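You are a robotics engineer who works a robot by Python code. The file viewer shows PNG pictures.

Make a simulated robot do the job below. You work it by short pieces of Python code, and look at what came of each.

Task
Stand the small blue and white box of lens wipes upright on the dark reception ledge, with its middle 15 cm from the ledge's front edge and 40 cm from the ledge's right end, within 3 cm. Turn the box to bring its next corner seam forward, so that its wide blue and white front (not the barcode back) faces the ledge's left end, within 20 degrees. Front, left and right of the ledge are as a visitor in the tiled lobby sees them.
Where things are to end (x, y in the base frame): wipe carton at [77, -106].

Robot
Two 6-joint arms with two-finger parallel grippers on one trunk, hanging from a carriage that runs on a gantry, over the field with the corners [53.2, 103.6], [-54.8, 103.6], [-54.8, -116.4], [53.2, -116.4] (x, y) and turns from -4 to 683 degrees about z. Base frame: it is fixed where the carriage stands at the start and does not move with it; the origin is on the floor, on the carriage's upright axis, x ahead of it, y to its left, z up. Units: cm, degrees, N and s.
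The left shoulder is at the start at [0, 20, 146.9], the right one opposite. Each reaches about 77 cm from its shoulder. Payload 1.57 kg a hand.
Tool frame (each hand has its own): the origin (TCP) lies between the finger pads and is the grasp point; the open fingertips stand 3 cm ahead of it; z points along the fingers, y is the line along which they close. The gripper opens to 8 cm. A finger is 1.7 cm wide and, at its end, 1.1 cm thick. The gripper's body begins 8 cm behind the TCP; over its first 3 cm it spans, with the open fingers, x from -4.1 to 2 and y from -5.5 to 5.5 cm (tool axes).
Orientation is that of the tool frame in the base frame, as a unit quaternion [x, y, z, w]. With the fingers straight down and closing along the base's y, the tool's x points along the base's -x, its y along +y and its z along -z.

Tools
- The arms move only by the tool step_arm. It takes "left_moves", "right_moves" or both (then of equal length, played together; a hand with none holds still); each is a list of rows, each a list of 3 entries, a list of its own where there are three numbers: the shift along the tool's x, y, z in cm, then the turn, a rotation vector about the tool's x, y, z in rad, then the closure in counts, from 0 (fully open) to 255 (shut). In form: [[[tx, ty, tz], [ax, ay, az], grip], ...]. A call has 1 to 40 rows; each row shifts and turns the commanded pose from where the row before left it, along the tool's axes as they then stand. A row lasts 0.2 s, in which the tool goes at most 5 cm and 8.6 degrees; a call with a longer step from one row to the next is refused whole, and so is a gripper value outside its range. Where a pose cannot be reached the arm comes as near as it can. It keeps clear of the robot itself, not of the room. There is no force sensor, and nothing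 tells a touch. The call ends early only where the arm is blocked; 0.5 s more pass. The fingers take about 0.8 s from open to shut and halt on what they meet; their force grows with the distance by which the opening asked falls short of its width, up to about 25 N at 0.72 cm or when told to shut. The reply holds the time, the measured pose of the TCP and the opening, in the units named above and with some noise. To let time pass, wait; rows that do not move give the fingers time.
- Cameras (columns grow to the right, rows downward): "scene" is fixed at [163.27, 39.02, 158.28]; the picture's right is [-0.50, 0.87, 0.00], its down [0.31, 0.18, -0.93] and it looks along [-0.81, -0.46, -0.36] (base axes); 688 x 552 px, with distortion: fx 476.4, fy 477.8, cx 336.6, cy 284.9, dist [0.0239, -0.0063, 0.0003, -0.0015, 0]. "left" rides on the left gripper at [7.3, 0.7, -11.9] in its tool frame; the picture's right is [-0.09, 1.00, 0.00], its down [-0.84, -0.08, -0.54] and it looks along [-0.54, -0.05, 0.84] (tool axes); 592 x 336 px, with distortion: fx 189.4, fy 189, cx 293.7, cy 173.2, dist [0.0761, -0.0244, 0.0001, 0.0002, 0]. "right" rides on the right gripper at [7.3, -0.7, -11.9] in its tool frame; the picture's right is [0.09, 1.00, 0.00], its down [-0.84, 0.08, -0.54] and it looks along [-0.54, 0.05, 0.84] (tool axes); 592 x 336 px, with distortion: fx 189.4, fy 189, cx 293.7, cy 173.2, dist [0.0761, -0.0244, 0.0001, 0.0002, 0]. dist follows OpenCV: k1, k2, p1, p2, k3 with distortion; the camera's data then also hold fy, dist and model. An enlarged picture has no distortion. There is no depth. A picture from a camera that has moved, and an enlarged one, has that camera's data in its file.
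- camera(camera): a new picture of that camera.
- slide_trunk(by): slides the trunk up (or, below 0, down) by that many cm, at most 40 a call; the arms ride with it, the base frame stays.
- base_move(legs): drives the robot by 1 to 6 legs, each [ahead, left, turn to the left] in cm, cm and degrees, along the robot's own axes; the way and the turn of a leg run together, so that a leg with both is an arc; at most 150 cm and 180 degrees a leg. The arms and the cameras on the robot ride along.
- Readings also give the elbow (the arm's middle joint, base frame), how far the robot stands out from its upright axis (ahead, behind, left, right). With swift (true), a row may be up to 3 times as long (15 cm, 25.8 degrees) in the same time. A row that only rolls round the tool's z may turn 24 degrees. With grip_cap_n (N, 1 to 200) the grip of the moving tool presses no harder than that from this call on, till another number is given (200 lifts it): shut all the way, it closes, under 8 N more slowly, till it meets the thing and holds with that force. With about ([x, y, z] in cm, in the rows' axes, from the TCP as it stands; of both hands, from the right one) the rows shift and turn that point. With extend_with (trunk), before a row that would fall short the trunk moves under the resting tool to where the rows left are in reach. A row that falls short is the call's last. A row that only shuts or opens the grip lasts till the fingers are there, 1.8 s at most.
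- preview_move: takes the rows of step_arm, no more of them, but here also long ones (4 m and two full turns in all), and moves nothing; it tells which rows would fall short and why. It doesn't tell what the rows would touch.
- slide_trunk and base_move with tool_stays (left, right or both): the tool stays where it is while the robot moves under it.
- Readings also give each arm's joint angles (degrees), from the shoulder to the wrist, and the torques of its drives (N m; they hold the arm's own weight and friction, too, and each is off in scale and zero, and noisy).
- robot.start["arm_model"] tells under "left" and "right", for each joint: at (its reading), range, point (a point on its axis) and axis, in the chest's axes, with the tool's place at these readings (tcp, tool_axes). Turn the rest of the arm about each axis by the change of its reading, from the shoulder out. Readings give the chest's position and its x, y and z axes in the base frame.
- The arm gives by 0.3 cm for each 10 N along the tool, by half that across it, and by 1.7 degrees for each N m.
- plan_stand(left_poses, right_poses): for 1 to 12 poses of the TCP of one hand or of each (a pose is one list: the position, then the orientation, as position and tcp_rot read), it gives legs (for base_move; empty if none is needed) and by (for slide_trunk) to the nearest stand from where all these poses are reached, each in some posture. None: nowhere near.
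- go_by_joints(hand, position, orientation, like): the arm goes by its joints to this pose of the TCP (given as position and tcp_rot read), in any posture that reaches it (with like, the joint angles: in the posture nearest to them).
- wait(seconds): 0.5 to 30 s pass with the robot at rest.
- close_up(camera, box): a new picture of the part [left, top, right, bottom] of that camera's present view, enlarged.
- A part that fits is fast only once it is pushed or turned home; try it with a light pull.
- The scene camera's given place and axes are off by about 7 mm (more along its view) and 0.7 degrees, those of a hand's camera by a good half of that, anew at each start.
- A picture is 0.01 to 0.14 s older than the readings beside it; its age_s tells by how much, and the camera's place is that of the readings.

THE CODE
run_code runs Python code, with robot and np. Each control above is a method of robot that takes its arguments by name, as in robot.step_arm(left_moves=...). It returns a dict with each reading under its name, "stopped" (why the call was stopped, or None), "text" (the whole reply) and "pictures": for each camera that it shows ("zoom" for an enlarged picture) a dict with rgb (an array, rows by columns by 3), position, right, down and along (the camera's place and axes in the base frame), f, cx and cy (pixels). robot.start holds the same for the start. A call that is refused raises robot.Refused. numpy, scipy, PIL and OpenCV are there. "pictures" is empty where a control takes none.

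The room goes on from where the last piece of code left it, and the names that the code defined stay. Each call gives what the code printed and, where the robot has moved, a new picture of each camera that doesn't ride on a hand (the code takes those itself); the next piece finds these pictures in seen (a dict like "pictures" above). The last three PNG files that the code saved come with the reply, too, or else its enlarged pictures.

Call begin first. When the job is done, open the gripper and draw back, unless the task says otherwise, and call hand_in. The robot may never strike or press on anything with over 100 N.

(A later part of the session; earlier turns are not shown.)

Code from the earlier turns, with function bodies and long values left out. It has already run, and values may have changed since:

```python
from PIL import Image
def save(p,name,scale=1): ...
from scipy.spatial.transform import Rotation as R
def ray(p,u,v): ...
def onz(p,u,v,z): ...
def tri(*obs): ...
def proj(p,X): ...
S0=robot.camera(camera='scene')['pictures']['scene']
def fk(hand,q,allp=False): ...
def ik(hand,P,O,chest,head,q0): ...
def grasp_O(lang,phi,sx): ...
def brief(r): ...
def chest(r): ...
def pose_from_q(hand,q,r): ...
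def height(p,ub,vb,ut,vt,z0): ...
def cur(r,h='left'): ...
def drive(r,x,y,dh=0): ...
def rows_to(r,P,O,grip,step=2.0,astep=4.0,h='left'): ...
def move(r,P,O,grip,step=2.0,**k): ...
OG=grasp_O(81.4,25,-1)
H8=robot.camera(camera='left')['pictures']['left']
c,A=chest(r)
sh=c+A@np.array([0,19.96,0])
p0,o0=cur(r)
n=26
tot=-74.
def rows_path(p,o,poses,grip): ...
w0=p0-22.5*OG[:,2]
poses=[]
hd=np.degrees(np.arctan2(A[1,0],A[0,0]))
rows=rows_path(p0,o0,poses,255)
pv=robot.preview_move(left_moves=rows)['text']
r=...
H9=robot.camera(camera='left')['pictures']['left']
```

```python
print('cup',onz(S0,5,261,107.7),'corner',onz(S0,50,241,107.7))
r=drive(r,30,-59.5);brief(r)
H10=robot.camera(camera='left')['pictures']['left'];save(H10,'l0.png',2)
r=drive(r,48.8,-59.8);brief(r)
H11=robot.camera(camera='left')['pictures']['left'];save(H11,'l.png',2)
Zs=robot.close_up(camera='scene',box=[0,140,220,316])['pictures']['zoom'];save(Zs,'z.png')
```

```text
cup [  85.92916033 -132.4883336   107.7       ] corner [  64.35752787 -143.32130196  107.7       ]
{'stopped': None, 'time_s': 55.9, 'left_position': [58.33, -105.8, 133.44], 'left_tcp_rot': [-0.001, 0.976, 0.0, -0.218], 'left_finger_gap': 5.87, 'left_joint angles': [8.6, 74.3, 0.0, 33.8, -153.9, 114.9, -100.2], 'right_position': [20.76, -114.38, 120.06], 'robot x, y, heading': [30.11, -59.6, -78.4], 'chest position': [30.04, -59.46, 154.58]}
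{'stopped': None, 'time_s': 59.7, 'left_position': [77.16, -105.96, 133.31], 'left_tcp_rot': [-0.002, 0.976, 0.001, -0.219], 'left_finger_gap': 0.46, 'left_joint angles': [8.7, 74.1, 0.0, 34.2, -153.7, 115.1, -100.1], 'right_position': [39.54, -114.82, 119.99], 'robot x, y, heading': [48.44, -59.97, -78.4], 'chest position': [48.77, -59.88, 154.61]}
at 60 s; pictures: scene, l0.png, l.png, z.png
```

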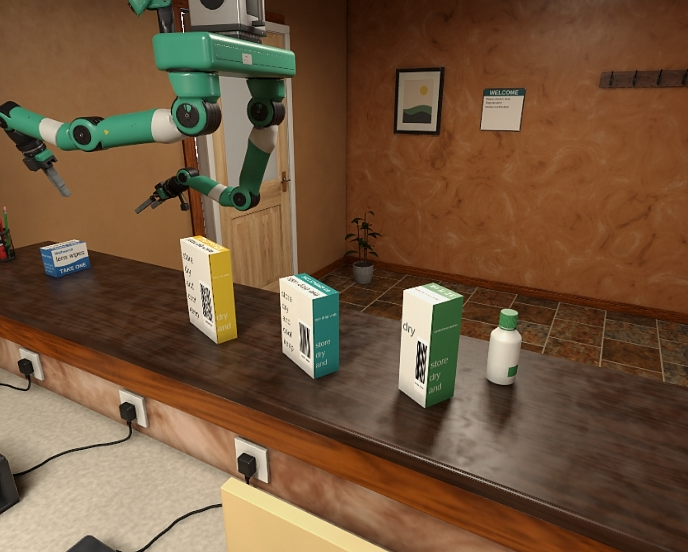

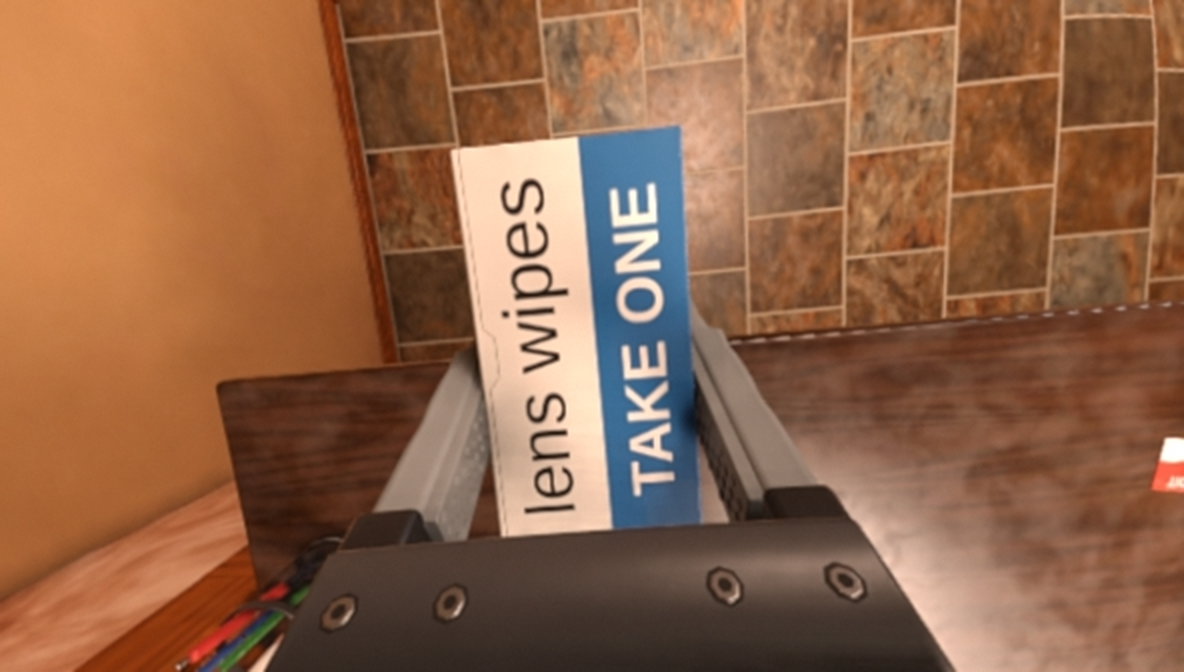

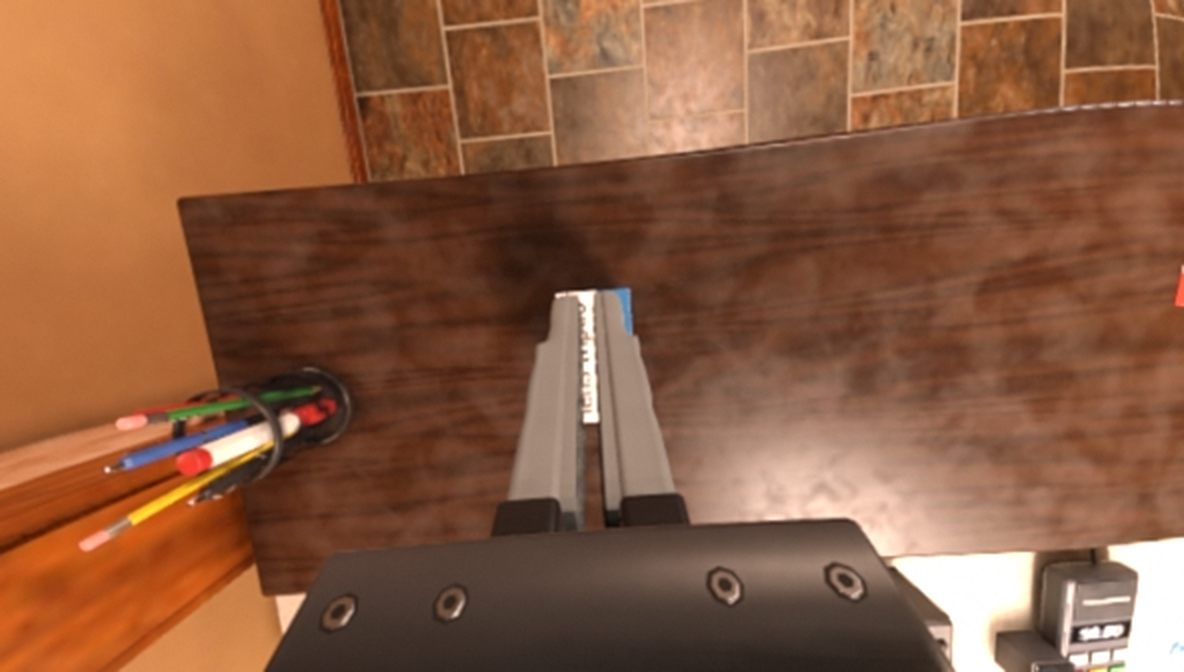

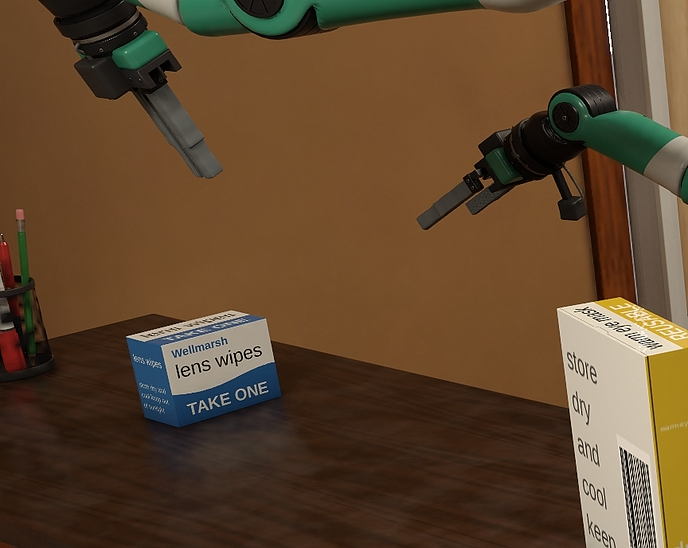

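```python
print(r['text'])
r=robot.step_arm(left_moves=[[[0,0,0],[0,0,0],0]]*3);brief(r)
r=robot.wait(seconds=1);brief(r)
H12=robot.camera(camera='left')['pictures']['left'];save(H12,'l.png',2)
Z12=robot.close_up(camera='left',box=[220,120,370,240])['pictures']['zoom'];save(Z12,'zl.png',2)
Zs12=robot.close_up(camera='scene',box=[0,210,120,306])['pictures']['zoom'];save(Zs12,'z.png',2)
```

```text
time_s: 59.7
left_position: [77.16, -105.96, 133.31]
left_tcp_rot: [-0.002, 0.976, 0.001, -0.219]
left_finger_gap: 0.46
left_joint angles: [8.7, 74.1, 0.0, 34.2, -153.7, 115.1, -100.1]
left_joint torques: [0.43, 15.48, 0.14, 3.6, 0.53, 0.29, -0.09]
left_elbow: [78.75, -83.9, 149.57]
right_position: [39.54, -114.82, 119.99]
right_tcp_rot: [0.555, 0.677, -0.306, 0.374]
right_finger_gap: 7.96
right_joint angles: [0.0, 12.9, 0.0, 100.3, 0.0, -55.6, 0.0]
right_joint torques: [-0.19, 10.35, -0.04, 4.56, -0.01, 1.27, 0.08]
right_elbow: [31.35, -73.68, 125.77]
trunk travel left (down, up): [-62.5, 1.1]
robot x, y, heading: [48.44, -59.97, -78.4]
stands out: [56.5, 9.4, 32.7, 26.3]
chest position: [48.77, -59.88, 154.61]
chest axes: [[0.1988, -0.98, 0.0], [0.98, 0.1988, 0.0], [0.0, 0.0, 1.0]]
{'stopped': None, 'time_s': 61.2, 'left_position': [77.16, -105.96, 133.31], 'left_tcp_rot': [-0.002, 0.976, 0.001, -0.219], 'left_finger_gap': 8.01, 'left_joint angles': [8.7, 74.1, 0.0, 34.2, -153.7, 115.1, -100.1], 'right_position': [39.54, -114.82, 119.99], 'robot x, y, heading': [48.44, -59.97, -78.4], 'chest position': [48.77, -59.88, 154.61]}
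{'stopped': None, 'time_s': 62.2, 'left_position': [77.16, -105.96, 133.31], 'left_tcp_rot': [-0.002, 0.976, 0.001, -0.219], 'left_finger_gap': 8.01, 'left_joint angles': [8.7, 74.1, 0.0, 34.2, -153.7, 115.1, -100.1], 'right_position': [39.54, -114.82, 119.99], 'robot x, y, heading': [48.44, -59.97, -78.4], 'chest position': [48.77, -59.88, 154.61]}
at 62 s; pictures: scene, l.png, zl.png, z.png
```

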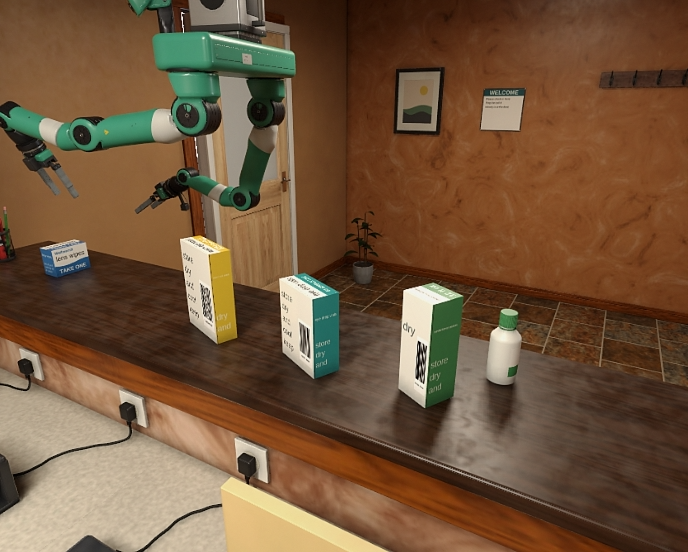

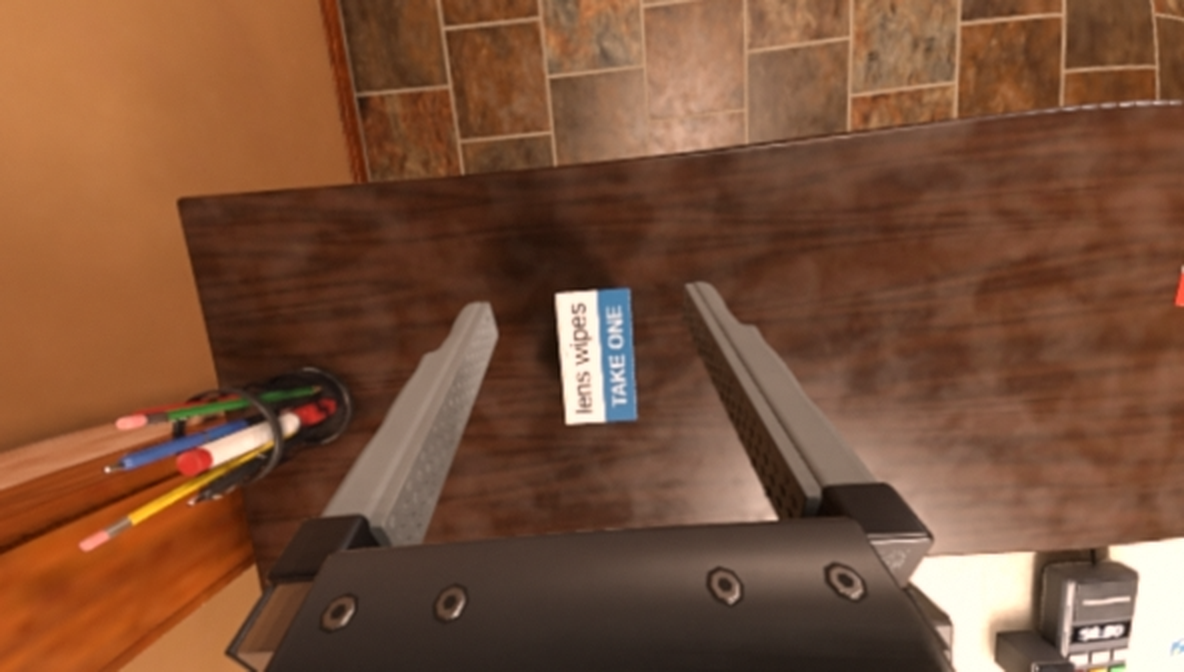

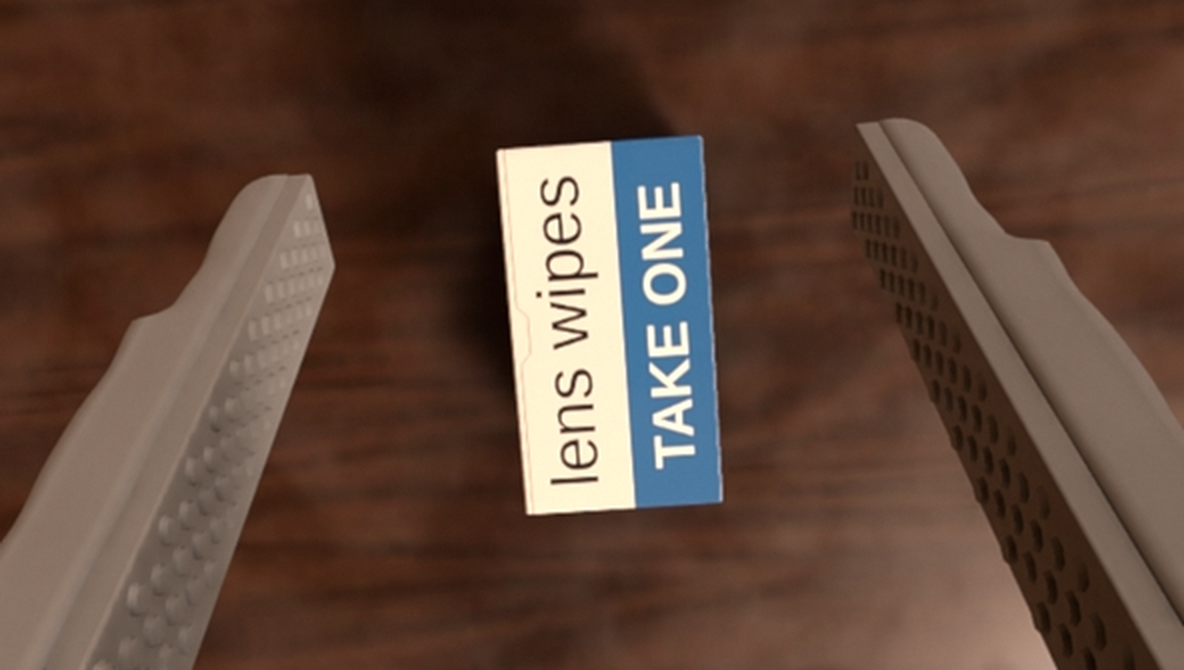

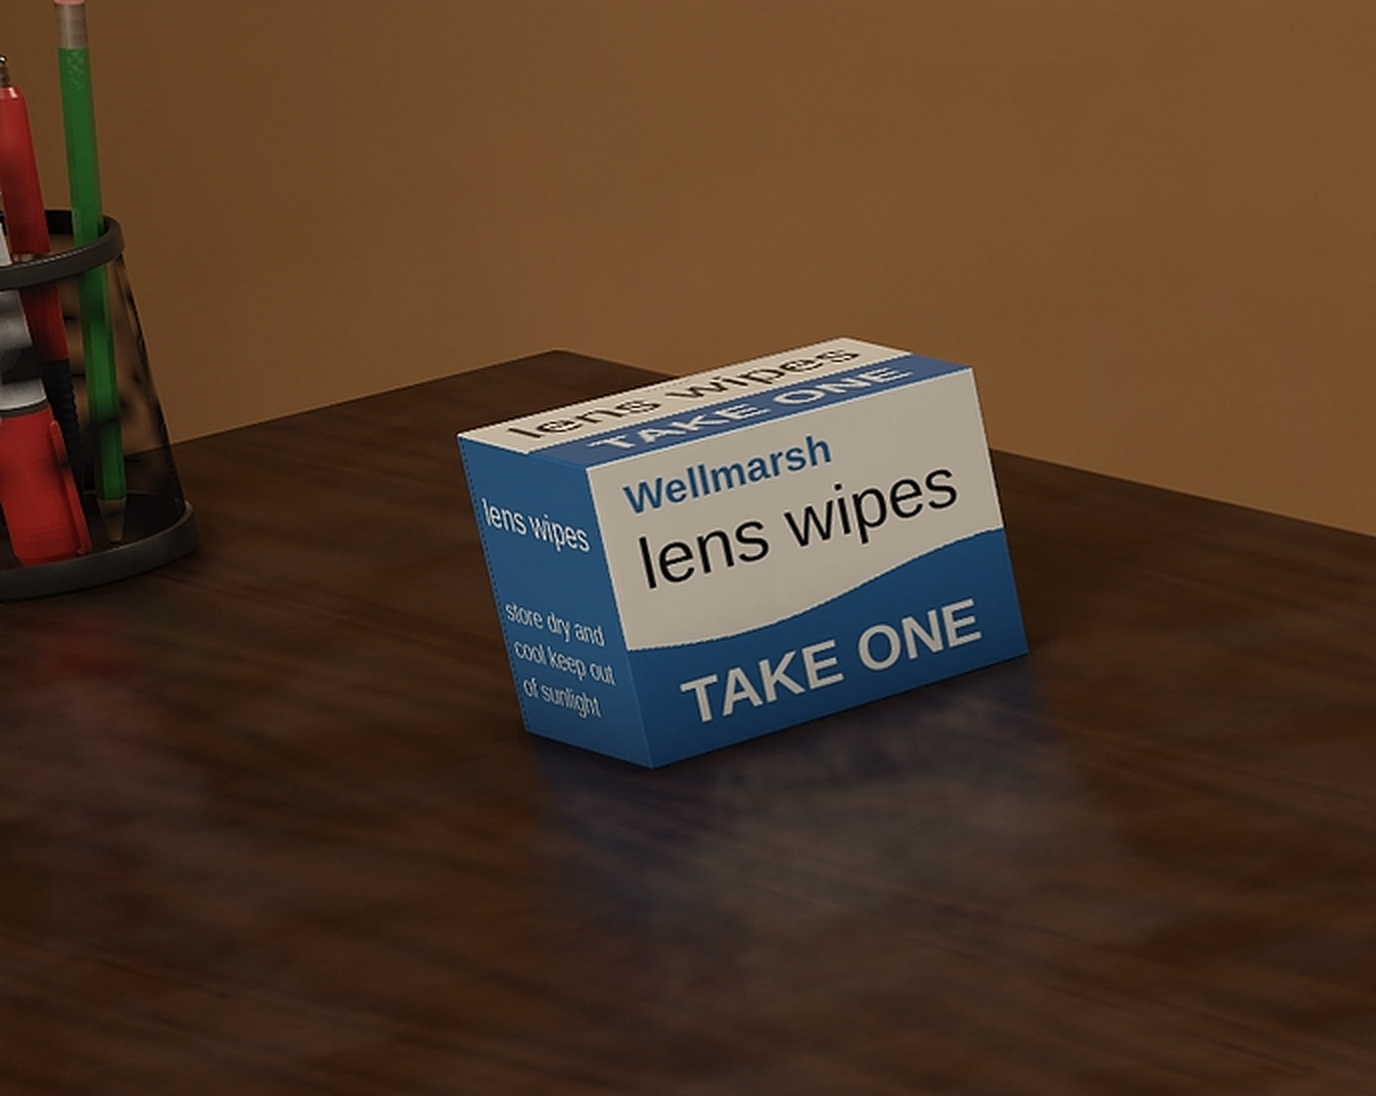

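```python
A12=[(496/2,150/2),(527/2,515/2),(722/2,502/2),(702/2,135/2)]
B12=[(847/2,337/2),(457/2,434/2),(587/2,467/2),(972/2,368/2)]
for a,b in zip(A12,B12): print(tri((Z12,*a),(Zs12,*b)))
def boxpose(p,pts,z):
    c2=np.array([onz(p,*a,z) for a in pts])
    l=(c2[1]-c2[0]+c2[2]-c2[3])/2;w=(c2[0]-c2[3]+c2[1]-c2[2])/2
    print(z,c2.mean(0).round(2),np.linalg.norm(l).round(2),np.linalg.norm(w).round(2),np.degrees(np.arctan2(l[1],l[0])).round(1),np.degrees(np.arctan2(w[1],w[0])).round(1))
    return c2.mean(0)
boxpose(Z12,A12,116)
print('corner',tri((H10,217/2,383/2),(H12,178/2,199/2)),tri((Zs12,555/2,349/2),(H12,178/2,199/2)))
for z in (107,107.5,108):
    print(z,'front',[onz(H12,u/2,v/2,z).round(1)[:2] for u,v in [(178,199),(400,180),(640,158),(900,125)]],'end',[onz(H12,u/2,v/2,z).round(1)[:2] for u,v in [(200,300),(215,375),(260,590)]])
```

```text
(array([  75.14, -109.24,  115.78]), [0.06, 0.06])
(array([  86.26, -109.27,  115.82]), [0.01, 0.01])
(array([  86.29, -103.3 ,  115.82]), [0.04, 0.04])
(array([  75.27, -103.22,  115.8 ]), [0.15, 0.15])
116 [  80.66 -106.22  116.  ] 11.07 5.99 -0.5 -90.3
corner (array([  63.02, -146.22,  107.87]), [0.07, 0.07]) (array([  62.72, -147.29,  106.95]), [0.02, 0.02])
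107 front [array([  62.7, -147.2]), array([  62.5, -124.8]), array([  62.5, -100.7]), array([ 62.3, -76.8])] end [array([  72.8, -147.3]), array([  80.8, -147.4]), array([ 106.1, -147.2])]
107.5 front [array([  62.9, -146.7]), array([  62.7, -124.5]), array([  62.7, -100.7]), array([ 62.5, -77.2])] end [array([  72.9, -146.8]), array([  80.8, -146.9]), array([ 105.7, -146.6])]
108 front [array([  63. , -146.2]), array([  62.8, -124.3]), array([  62.8, -100.8]), array([ 62.7, -77.5])] end [array([  72.9, -146.3]), array([  80.7, -146.4]), array([ 105.3, -146.1])]
at 62 s; pictures: none, as the robot has not moved
```

```python
OP=grasp_O(-0.4,25,-1)
G2=np.array([80.7,-106.25,112.6])
c,A=chest(r);hd=np.degrees(np.arctan2(A[1,0],A[0,0]))
for P in (G2+[0,0,9],G2,[77.3,-106.3,112.6],[77.3,-106.3,120]):
    print(ik('left',P,OP,[c[0],c[1],146],hd,[8,70,0,30,-155,105,-100]))
r=robot.slide_trunk(by=-8.5);brief(r)
rows=rows_to(r,G2+[0,0,7],OP,0,step=1.2)
pv=robot.preview_move(left_moves=rows)['text'];print(pv)
if 'every row is in reach' in pv:
    r=move(r,G2+[0,0,7],OP,0,step=1.2)
H13=robot.camera(camera='left')['pictures']['left'];save(H13,'l.png',2)
Z13=robot.close_up(camera='left',box=[180,80,410,260])['pictures']['zoom'];save(Z13,'zl.png',2)
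```

```text
(array([  12.0020445 ,   79.56760704,    0.        ,   14.37766756,
       -156.6293807 ,  102.67372927, -110.27639416]), np.float64(0.7011451616502472), np.float64(7.370619300228952))
(array([  11.96926135,   70.345387  ,    0.        ,   14.37724961,
       -157.27911103,   92.92154776, -113.90928884]), np.float64(1.7995062329708273), np.float64(6.72088897485699))
(array([   8.62780112,   70.07278768,    0.        ,   14.37728802,
       -156.68905994,   92.44663787, -110.94346933]), np.float64(0.8531006431301574), np.float64(7.310940062380013))
(array([   8.64086968,   73.45897534,    0.        ,   24.18087914,
       -155.74626975,  105.50182467, -105.56478021]), np.float64(1.3619730096108403e-12), np.float64(8.253730245909935))
{'stopped': None, 'time_s': 63.8, 'left_position': [77.16, -106.02, 124.92], 'left_tcp_rot': [-0.001, 0.976, 0.0, -0.219], 'left_finger_gap': 8.01, 'left_joint angles': [8.7, 74.1, 0.0, 34.3, -153.7, 115.2, -100.0], 'right_position': [39.55, -114.8, 111.65], 'robot x, y, heading': [48.44, -59.97, -78.4], 'chest position': [48.76, -59.85, 146.03]}
left hand would fall short: row 4, 5, 6 (row 4: the arm is stretched; short by 0.9 cm and 0.0 degrees; no clear posture reaches the last pose from here; it does with the tool turned by [-14.0, 0.0, 6.0] degrees about the base axes; with extend_with the robot looks for a place from which the rows are in reach)
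at 64 s; pictures: scene, l.png, zl.png
```

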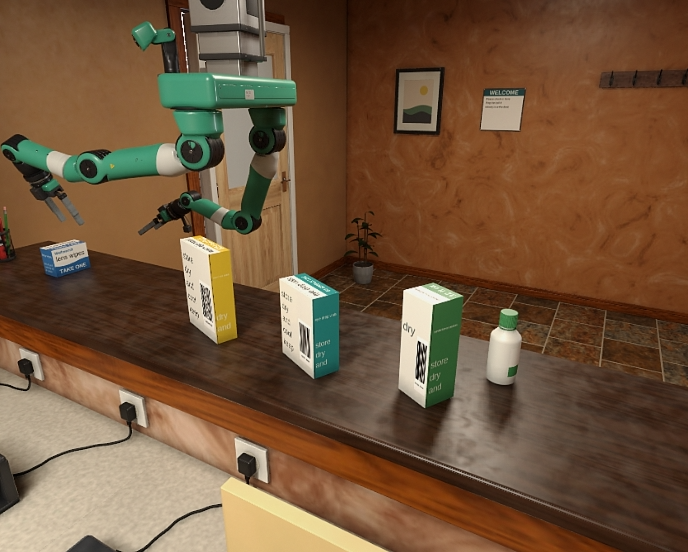

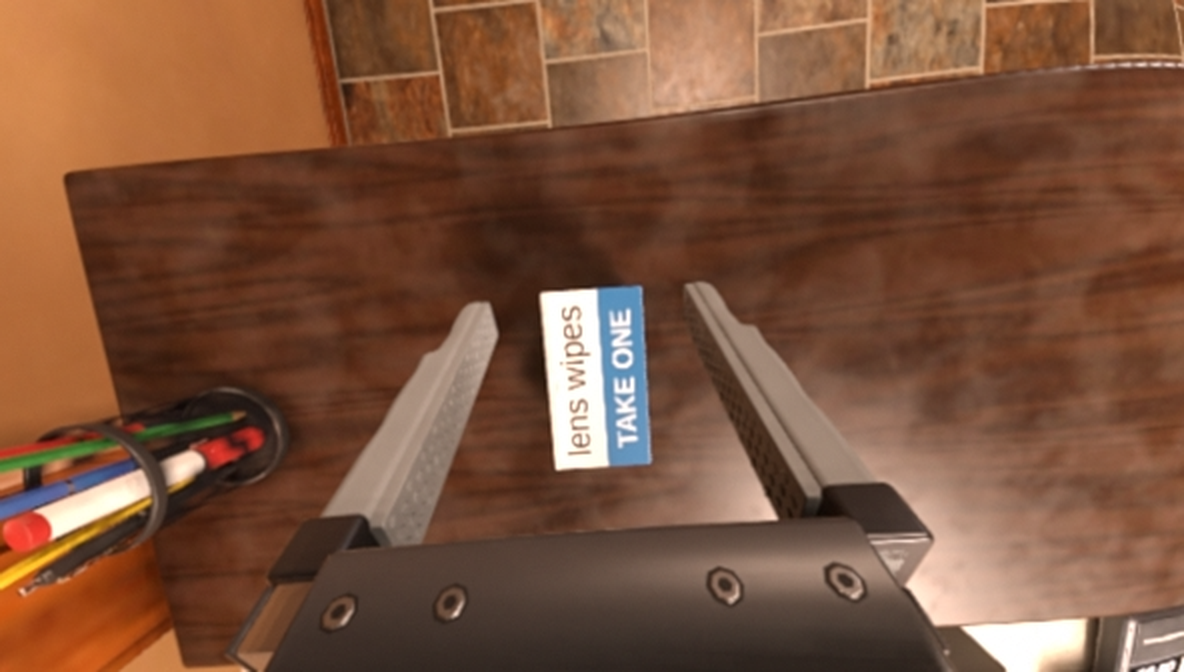

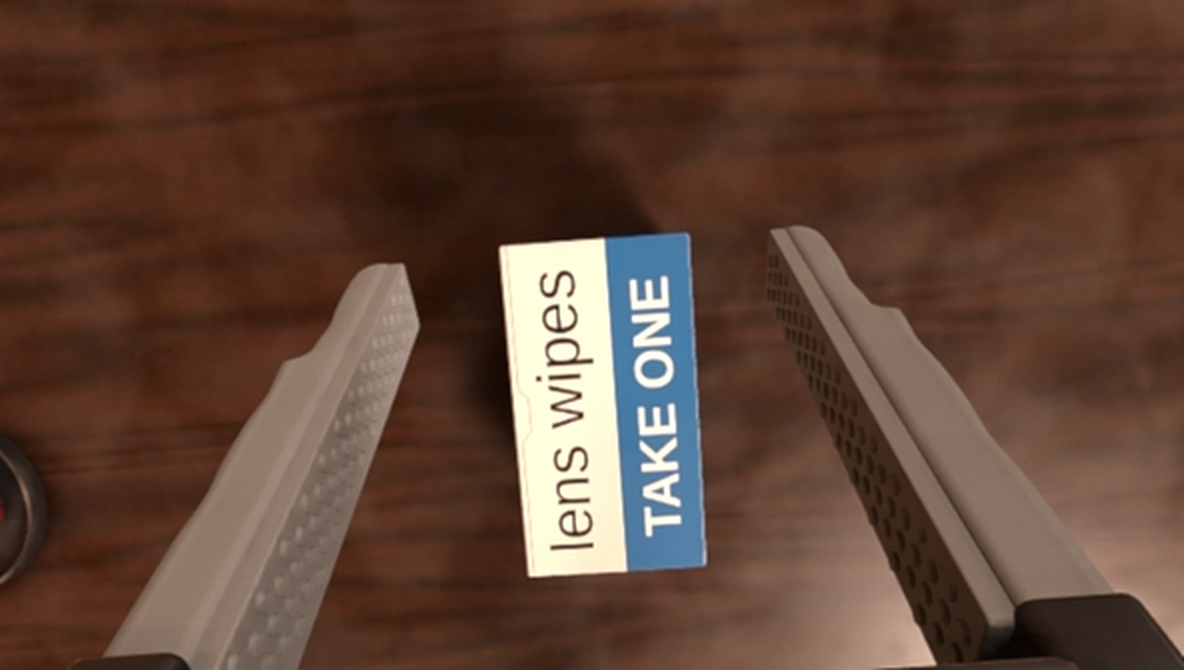

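```python
boxpose(Z13,[(499/2,246/2),(528/2,577/2),(707/2,566/2),(690/2,233/2)],116)
r=drive(r,50.8,-62.0);brief(r)
c,A=chest(r);hd=np.degrees(np.arctan2(A[1,0],A[0,0]))
for P in (G2+[0,0,7],G2,[77.3,-106.3,112.6],[77.3,-106.3,118]):
    q,e,m=ik('left',P,OP,c,hd,[8,70,0,30,-155,105,-100]);print(q.round(),round(e,2),round(m,1))
rows=rows_to(r,G2+[0,0,7],OP,0,step=1.2)
pv=robot.preview_move(left_moves=rows)['text'];print(pv)
if 'every row is in reach' in pv:
    r=move(r,G2+[0,0,7],OP,0,step=1.2)
H13=robot.camera(camera='left')['pictures']['left'];save(H13,'l.png',2)
Z13=robot.close_up(camera='left',box=[180,80,410,260])['pictures']['zoom'];save(Z13,'zl.png',2)
```

```text
116 [  80.53 -106.02  116.  ] 11.07 6.04 -0.6 -90.4
{'stopped': None, 'time_s': 64.7, 'left_position': [79.3, -108.24, 124.82], 'left_tcp_rot': [-0.001, 0.976, 0.001, -0.219], 'left_finger_gap': 8.01, 'left_joint angles': [8.7, 74.1, 0.0, 34.2, -153.7, 115.1, -100.1], 'right_position': [41.67, -116.92, 111.47], 'robot x, y, heading': [50.61, -62.24, -78.4], 'chest position': [50.88, -62.01, 146.13]}
[  11.   65.    0.   42. -155.  115. -103.] 0.1 0.0
[  11.   63.    0.   29. -157.  101. -110.] 0.0 7.4
[   7.   57.    0.   42. -155.  106. -104.] 0.0 8.6
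[   7.   60.    0.   49. -154.  115.  -99.] 0.23 0.0
every row is in reach
stop None pos [  80.8  -106.3   119.62] err [ 0.1  -0.05  0.02] ang [0.1 0.2 0. ] gap 8.01 [10.9, 64.5, 0.0, 42.7, -154.2, 115.3, -103.1] [50.87, -62.0, 146.13]
at 66 s; pictures: scene, l.png, zl.png
```

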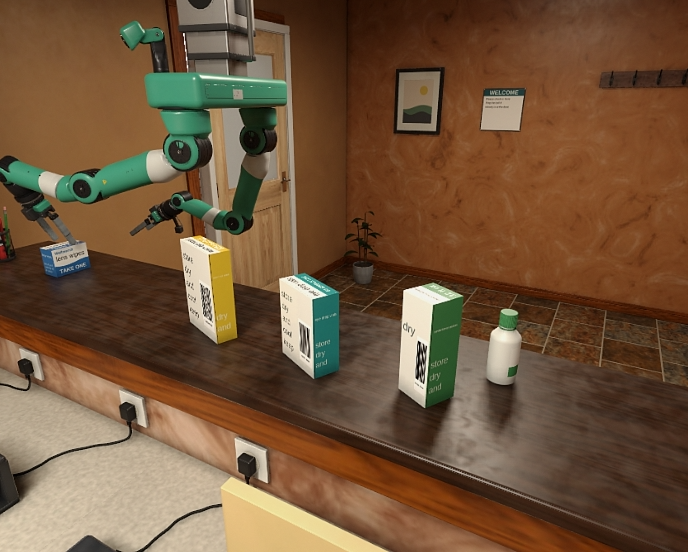

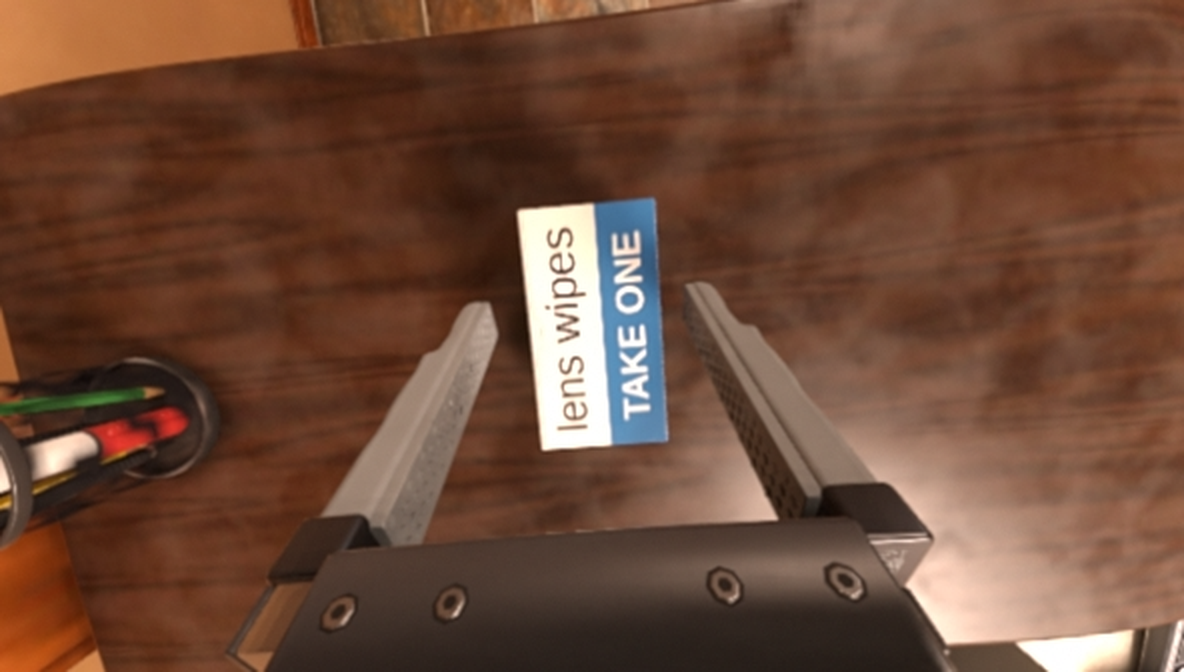

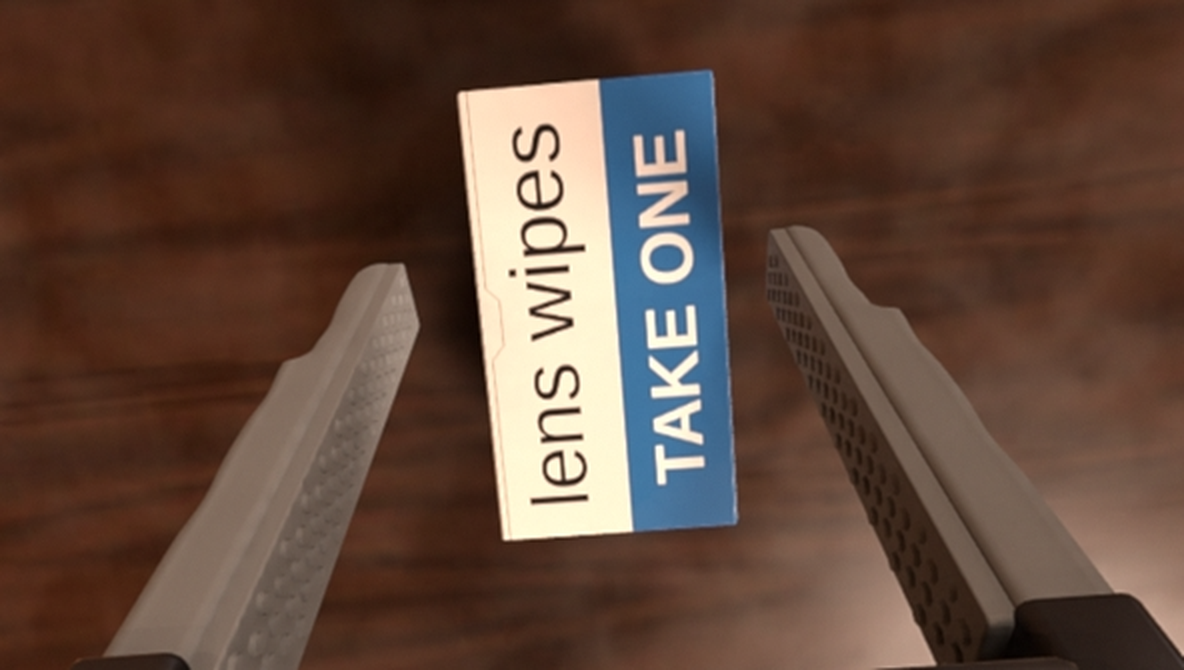

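```python
B=boxpose(Z13,[(457/2,93/2),(502/2,541/2),(738/2,524/2),(713/2,69/2)],116)
G2=np.array([B[0],B[1],112.6])
r=move(r,G2+[0,0,5.5],OP,0,step=0.8)
r=move(r,G2,OP,0,step=1)
H14=robot.camera(camera='left')['pictures']['left'];save(H14,'l0.png',2)
if r['stopped'] is None:
    r=robot.step_arm(left_moves=[[[0,0,0],[0,0,0],255]]*3,grip_cap_n=20);brief(r)
    r=robot.wait(seconds=0.7);brief(r)
H15=robot.camera(camera='left')['pictures']['left'];save(H15,'l.png',2)
Zs=robot.close_up(camera='scene',box=[0,190,140,302])['pictures']['zoom'];save(Zs,'z.png')
PG2,OG2=cur(r)
```

```text
116 [  80.67 -105.99  116.  ] 11.01 5.98 -0.6 -90.2
stop None pos [  80.4  -106.    118.18] err [-0.27 -0.01  0.08] ang [-0.2 -0.4  0.2] gap 8.01 [10.5, 61.6, 0.0, 46.0, -154.8, 115.1, -103.1] [50.87, -62.0, 146.13]
stop None pos [  80.81 -105.82  112.68] err [0.14 0.17 0.08] ang [-0.2  0.2 -0. ] gap 8.01 [11.2, 60.7, 0.0, 34.5, -156.1, 104.1, -109.0] [50.87, -62.0, 146.13]
{'stopped': None, 'time_s': 70.7, 'left_position': [80.81, -105.83, 112.69], 'left_tcp_rot': [0.003, 0.975, 0.001, -0.22], 'left_finger_gap': 5.85, 'left_joint angles': [11.2, 61.6, 0.0, 32.3, -156.1, 103.4, -109.4], 'right_position': [41.66, -116.92, 111.46], 'robot x, y, heading': [50.6, -62.23, -78.4], 'chest position': [50.87, -62.0, 146.13]}
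{'stopped': None, 'time_s': 71.4, 'left_position': [80.81, -105.83, 112.69], 'left_tcp_rot': [0.003, 0.975, 0.001, -0.22], 'left_finger_gap': 5.85, 'left_joint angles': [11.2, 61.7, 0.0, 32.3, -156.1, 103.4, -109.4], 'right_position': [41.66, -116.92, 111.46], 'robot x, y, heading': [50.6, -62.23, -78.4], 'chest position': [50.87, -62.0, 146.13]}
at 71 s; pictures: scene, l0.png, l.png, z.png
```

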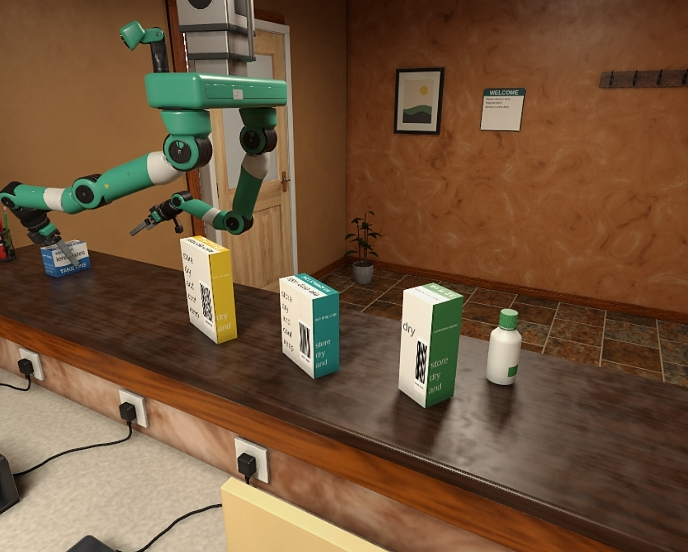

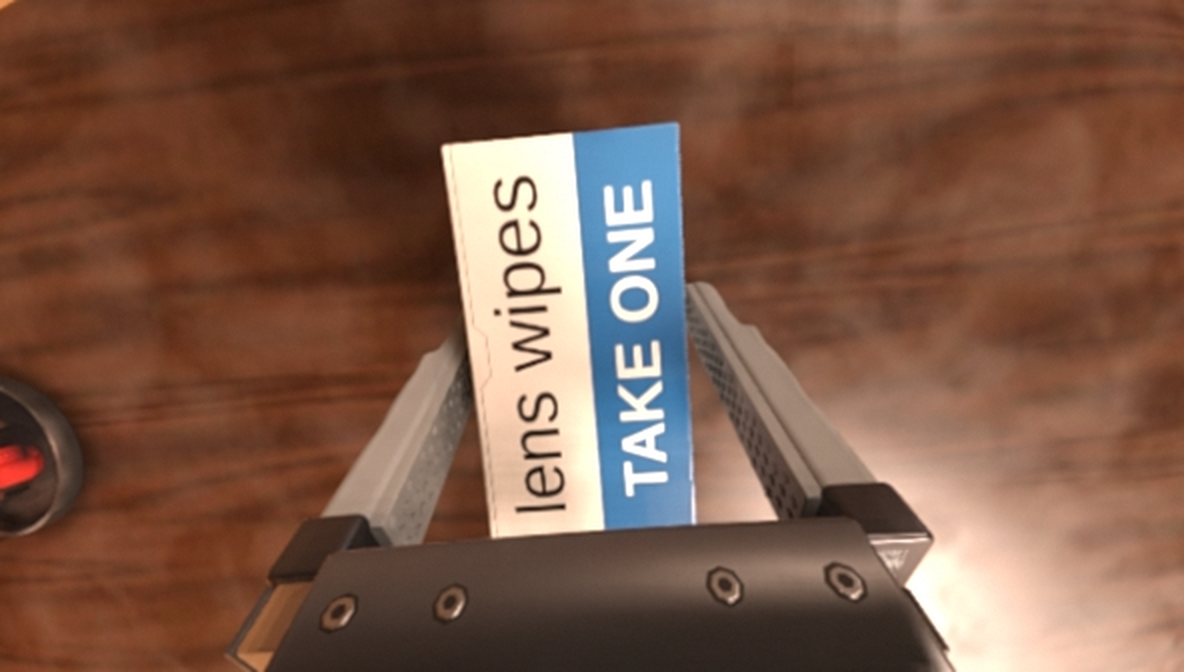

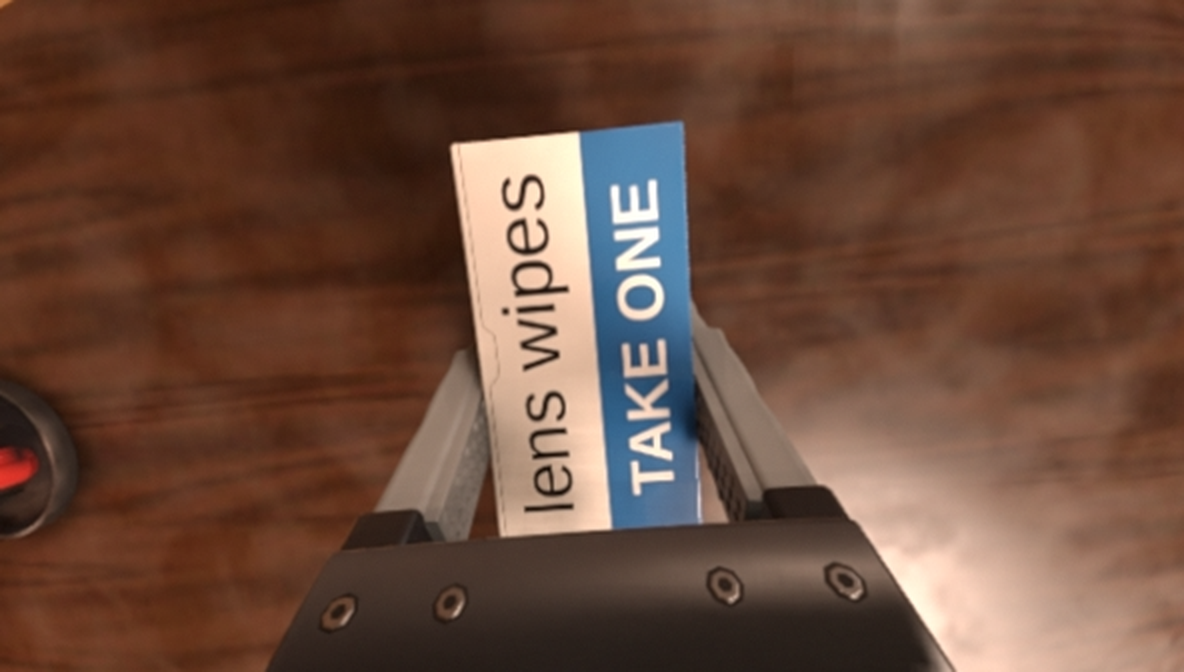

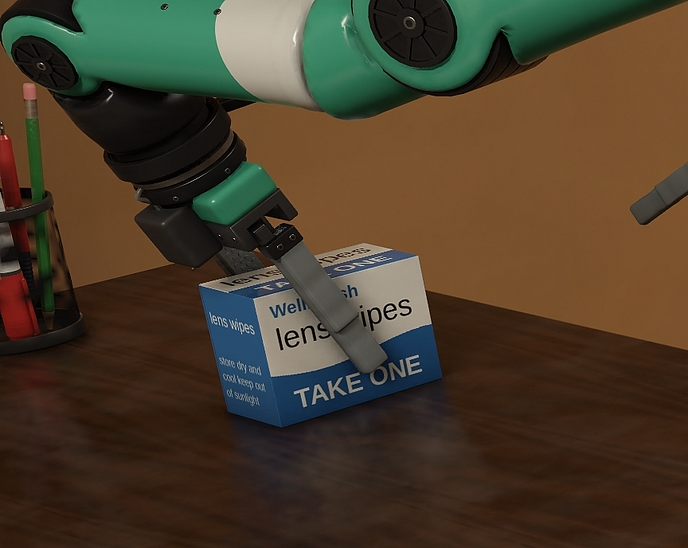

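```python
r=move(r,PG2+[0,0,1.6],OG2,255,step=0.5)
T=np.array([77.3,-106.2,PG2[2]])
r=move(r,T+[0,0,1.5],OG2,255,step=0.7)
r=move(r,T+[0,0,-0.05],OG2,255,step=0.3)
H16=robot.camera(camera='left')['pictures']['left'];save(H16,'l.png',2)
Zs=robot.close_up(camera='scene',box=[0,190,140,302])['pictures']['zoom'];save(Zs,'z.png')
print(r['left_joint torques'])
```

```text
stop None pos [  80.74 -105.95  114.02] err [-0.07 -0.12 -0.27] ang [0. 0. 0.] gap 5.85 [11.1, 61.8, 0.0, 35.6, -155.8, 106.5, -107.9] [50.87, -62.0, 146.13]
stop None pos [  77.42 -106.27  114.31] err [ 0.12 -0.07  0.12] ang [0. 0. 0.] gap 5.85 [7.4, 57.7, 0.0, 45.0, -154.6, 109.8, -102.1] [50.87, -62.0, 146.13]
stop None pos [  77.17 -106.08  112.68] err [-0.13  0.12  0.04] ang [ 0.1 -0.  -0. ] gap 5.85 [7.2, 56.4, 0.0, 43.8, -154.9, 107.5, -103.0] [50.87, -62.0, 146.13]
[0.42, 14.27, 0.19, 3.69, 0.58, 0.27, -0.12]
at 76 s; pictures: scene, l.png, z.png
```

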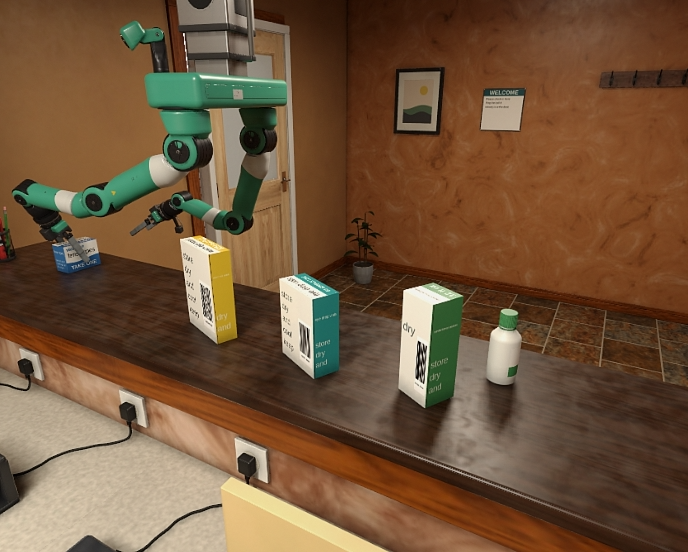

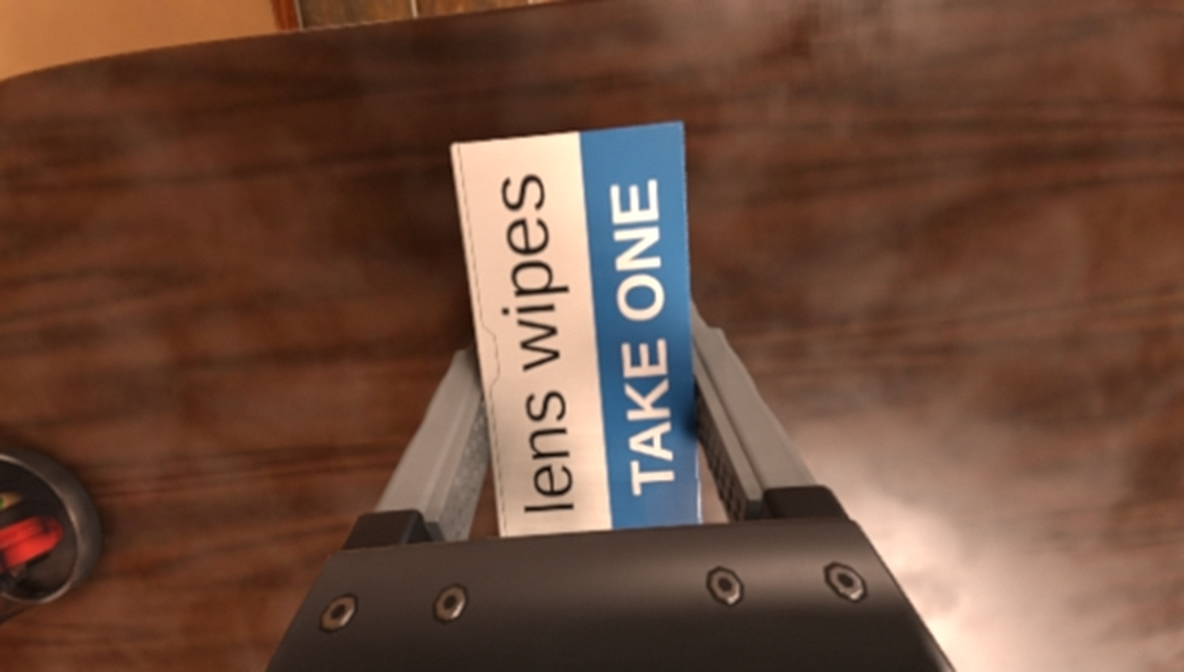

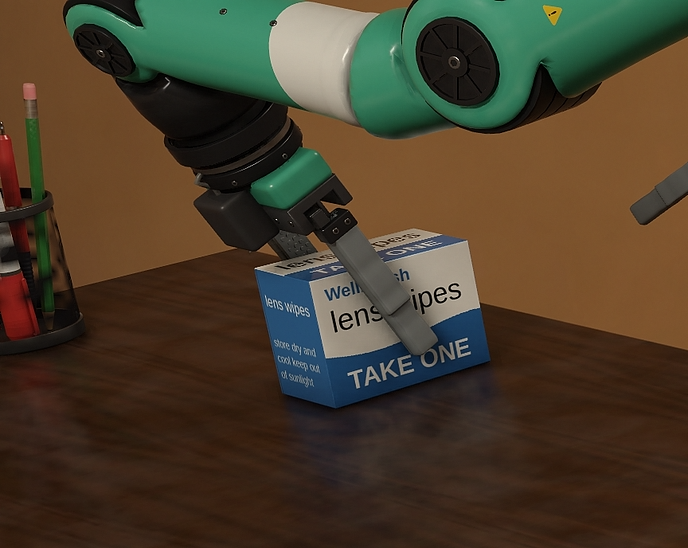

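```python
r=robot.step_arm(left_moves=[[[0,0,0],[0,0,0],g] for g in (70,55,40,20,0,0,0)]);brief(r)
r=robot.wait(seconds=0.6);print(r['left_finger_gap'])
if r['left_finger_gap']>7.8:
    p,o=cur(r)
    r=move(r,p+[0,0,4],o,0,step=0.8)
    r=robot.slide_trunk(by=9);brief(r)
H17=robot.camera(camera='left')['pictures']['left'];save(H17,'l.png',2)
Z17=robot.close_up(camera='left',box=[180,80,410,260])['pictures']['zoom'];save(Z17,'zl.png',2)
```

```text
{'stopped': None, 'time_s': 78.0, 'left_position': [77.1, -106.24, 112.71], 'left_tcp_rot': [0.003, 0.975, 0.001, -0.22], 'left_finger_gap': 8.0, 'left_joint angles': [7.2, 56.6, 0.0, 43.3, -155.0, 107.2, -103.2], 'right_position': [41.66, -116.92, 111.46], 'robot x, y, heading': [50.6, -62.23, -78.4], 'chest position': [50.87, -62.0, 146.13]}
8.0
stop None pos [  77.14 -106.07  116.64] err [ 0.04  0.17 -0.07] ang [ 0.1 -0.  -0.1] gap 8.0 [7.2, 57.8, 0.0, 50.5, -153.6, 114.7, -99.3] [50.87, -62.0, 146.13]
{'stopped': None, 'time_s': 81.6, 'left_position': [77.12, -106.1, 125.56], 'left_tcp_rot': [0.004, 0.975, 0.002, -0.22], 'left_finger_gap': 8.0, 'left_joint angles': [7.2, 57.7, 0.0, 50.4, -153.6, 114.6, -99.4], 'right_position': [41.66, -116.95, 120.48], 'robot x, y, heading': [50.6, -62.23, -78.4], 'chest position': [50.97, -62.13, 155.13]}
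at 82 s; pictures: scene, l.png, zl.png
```

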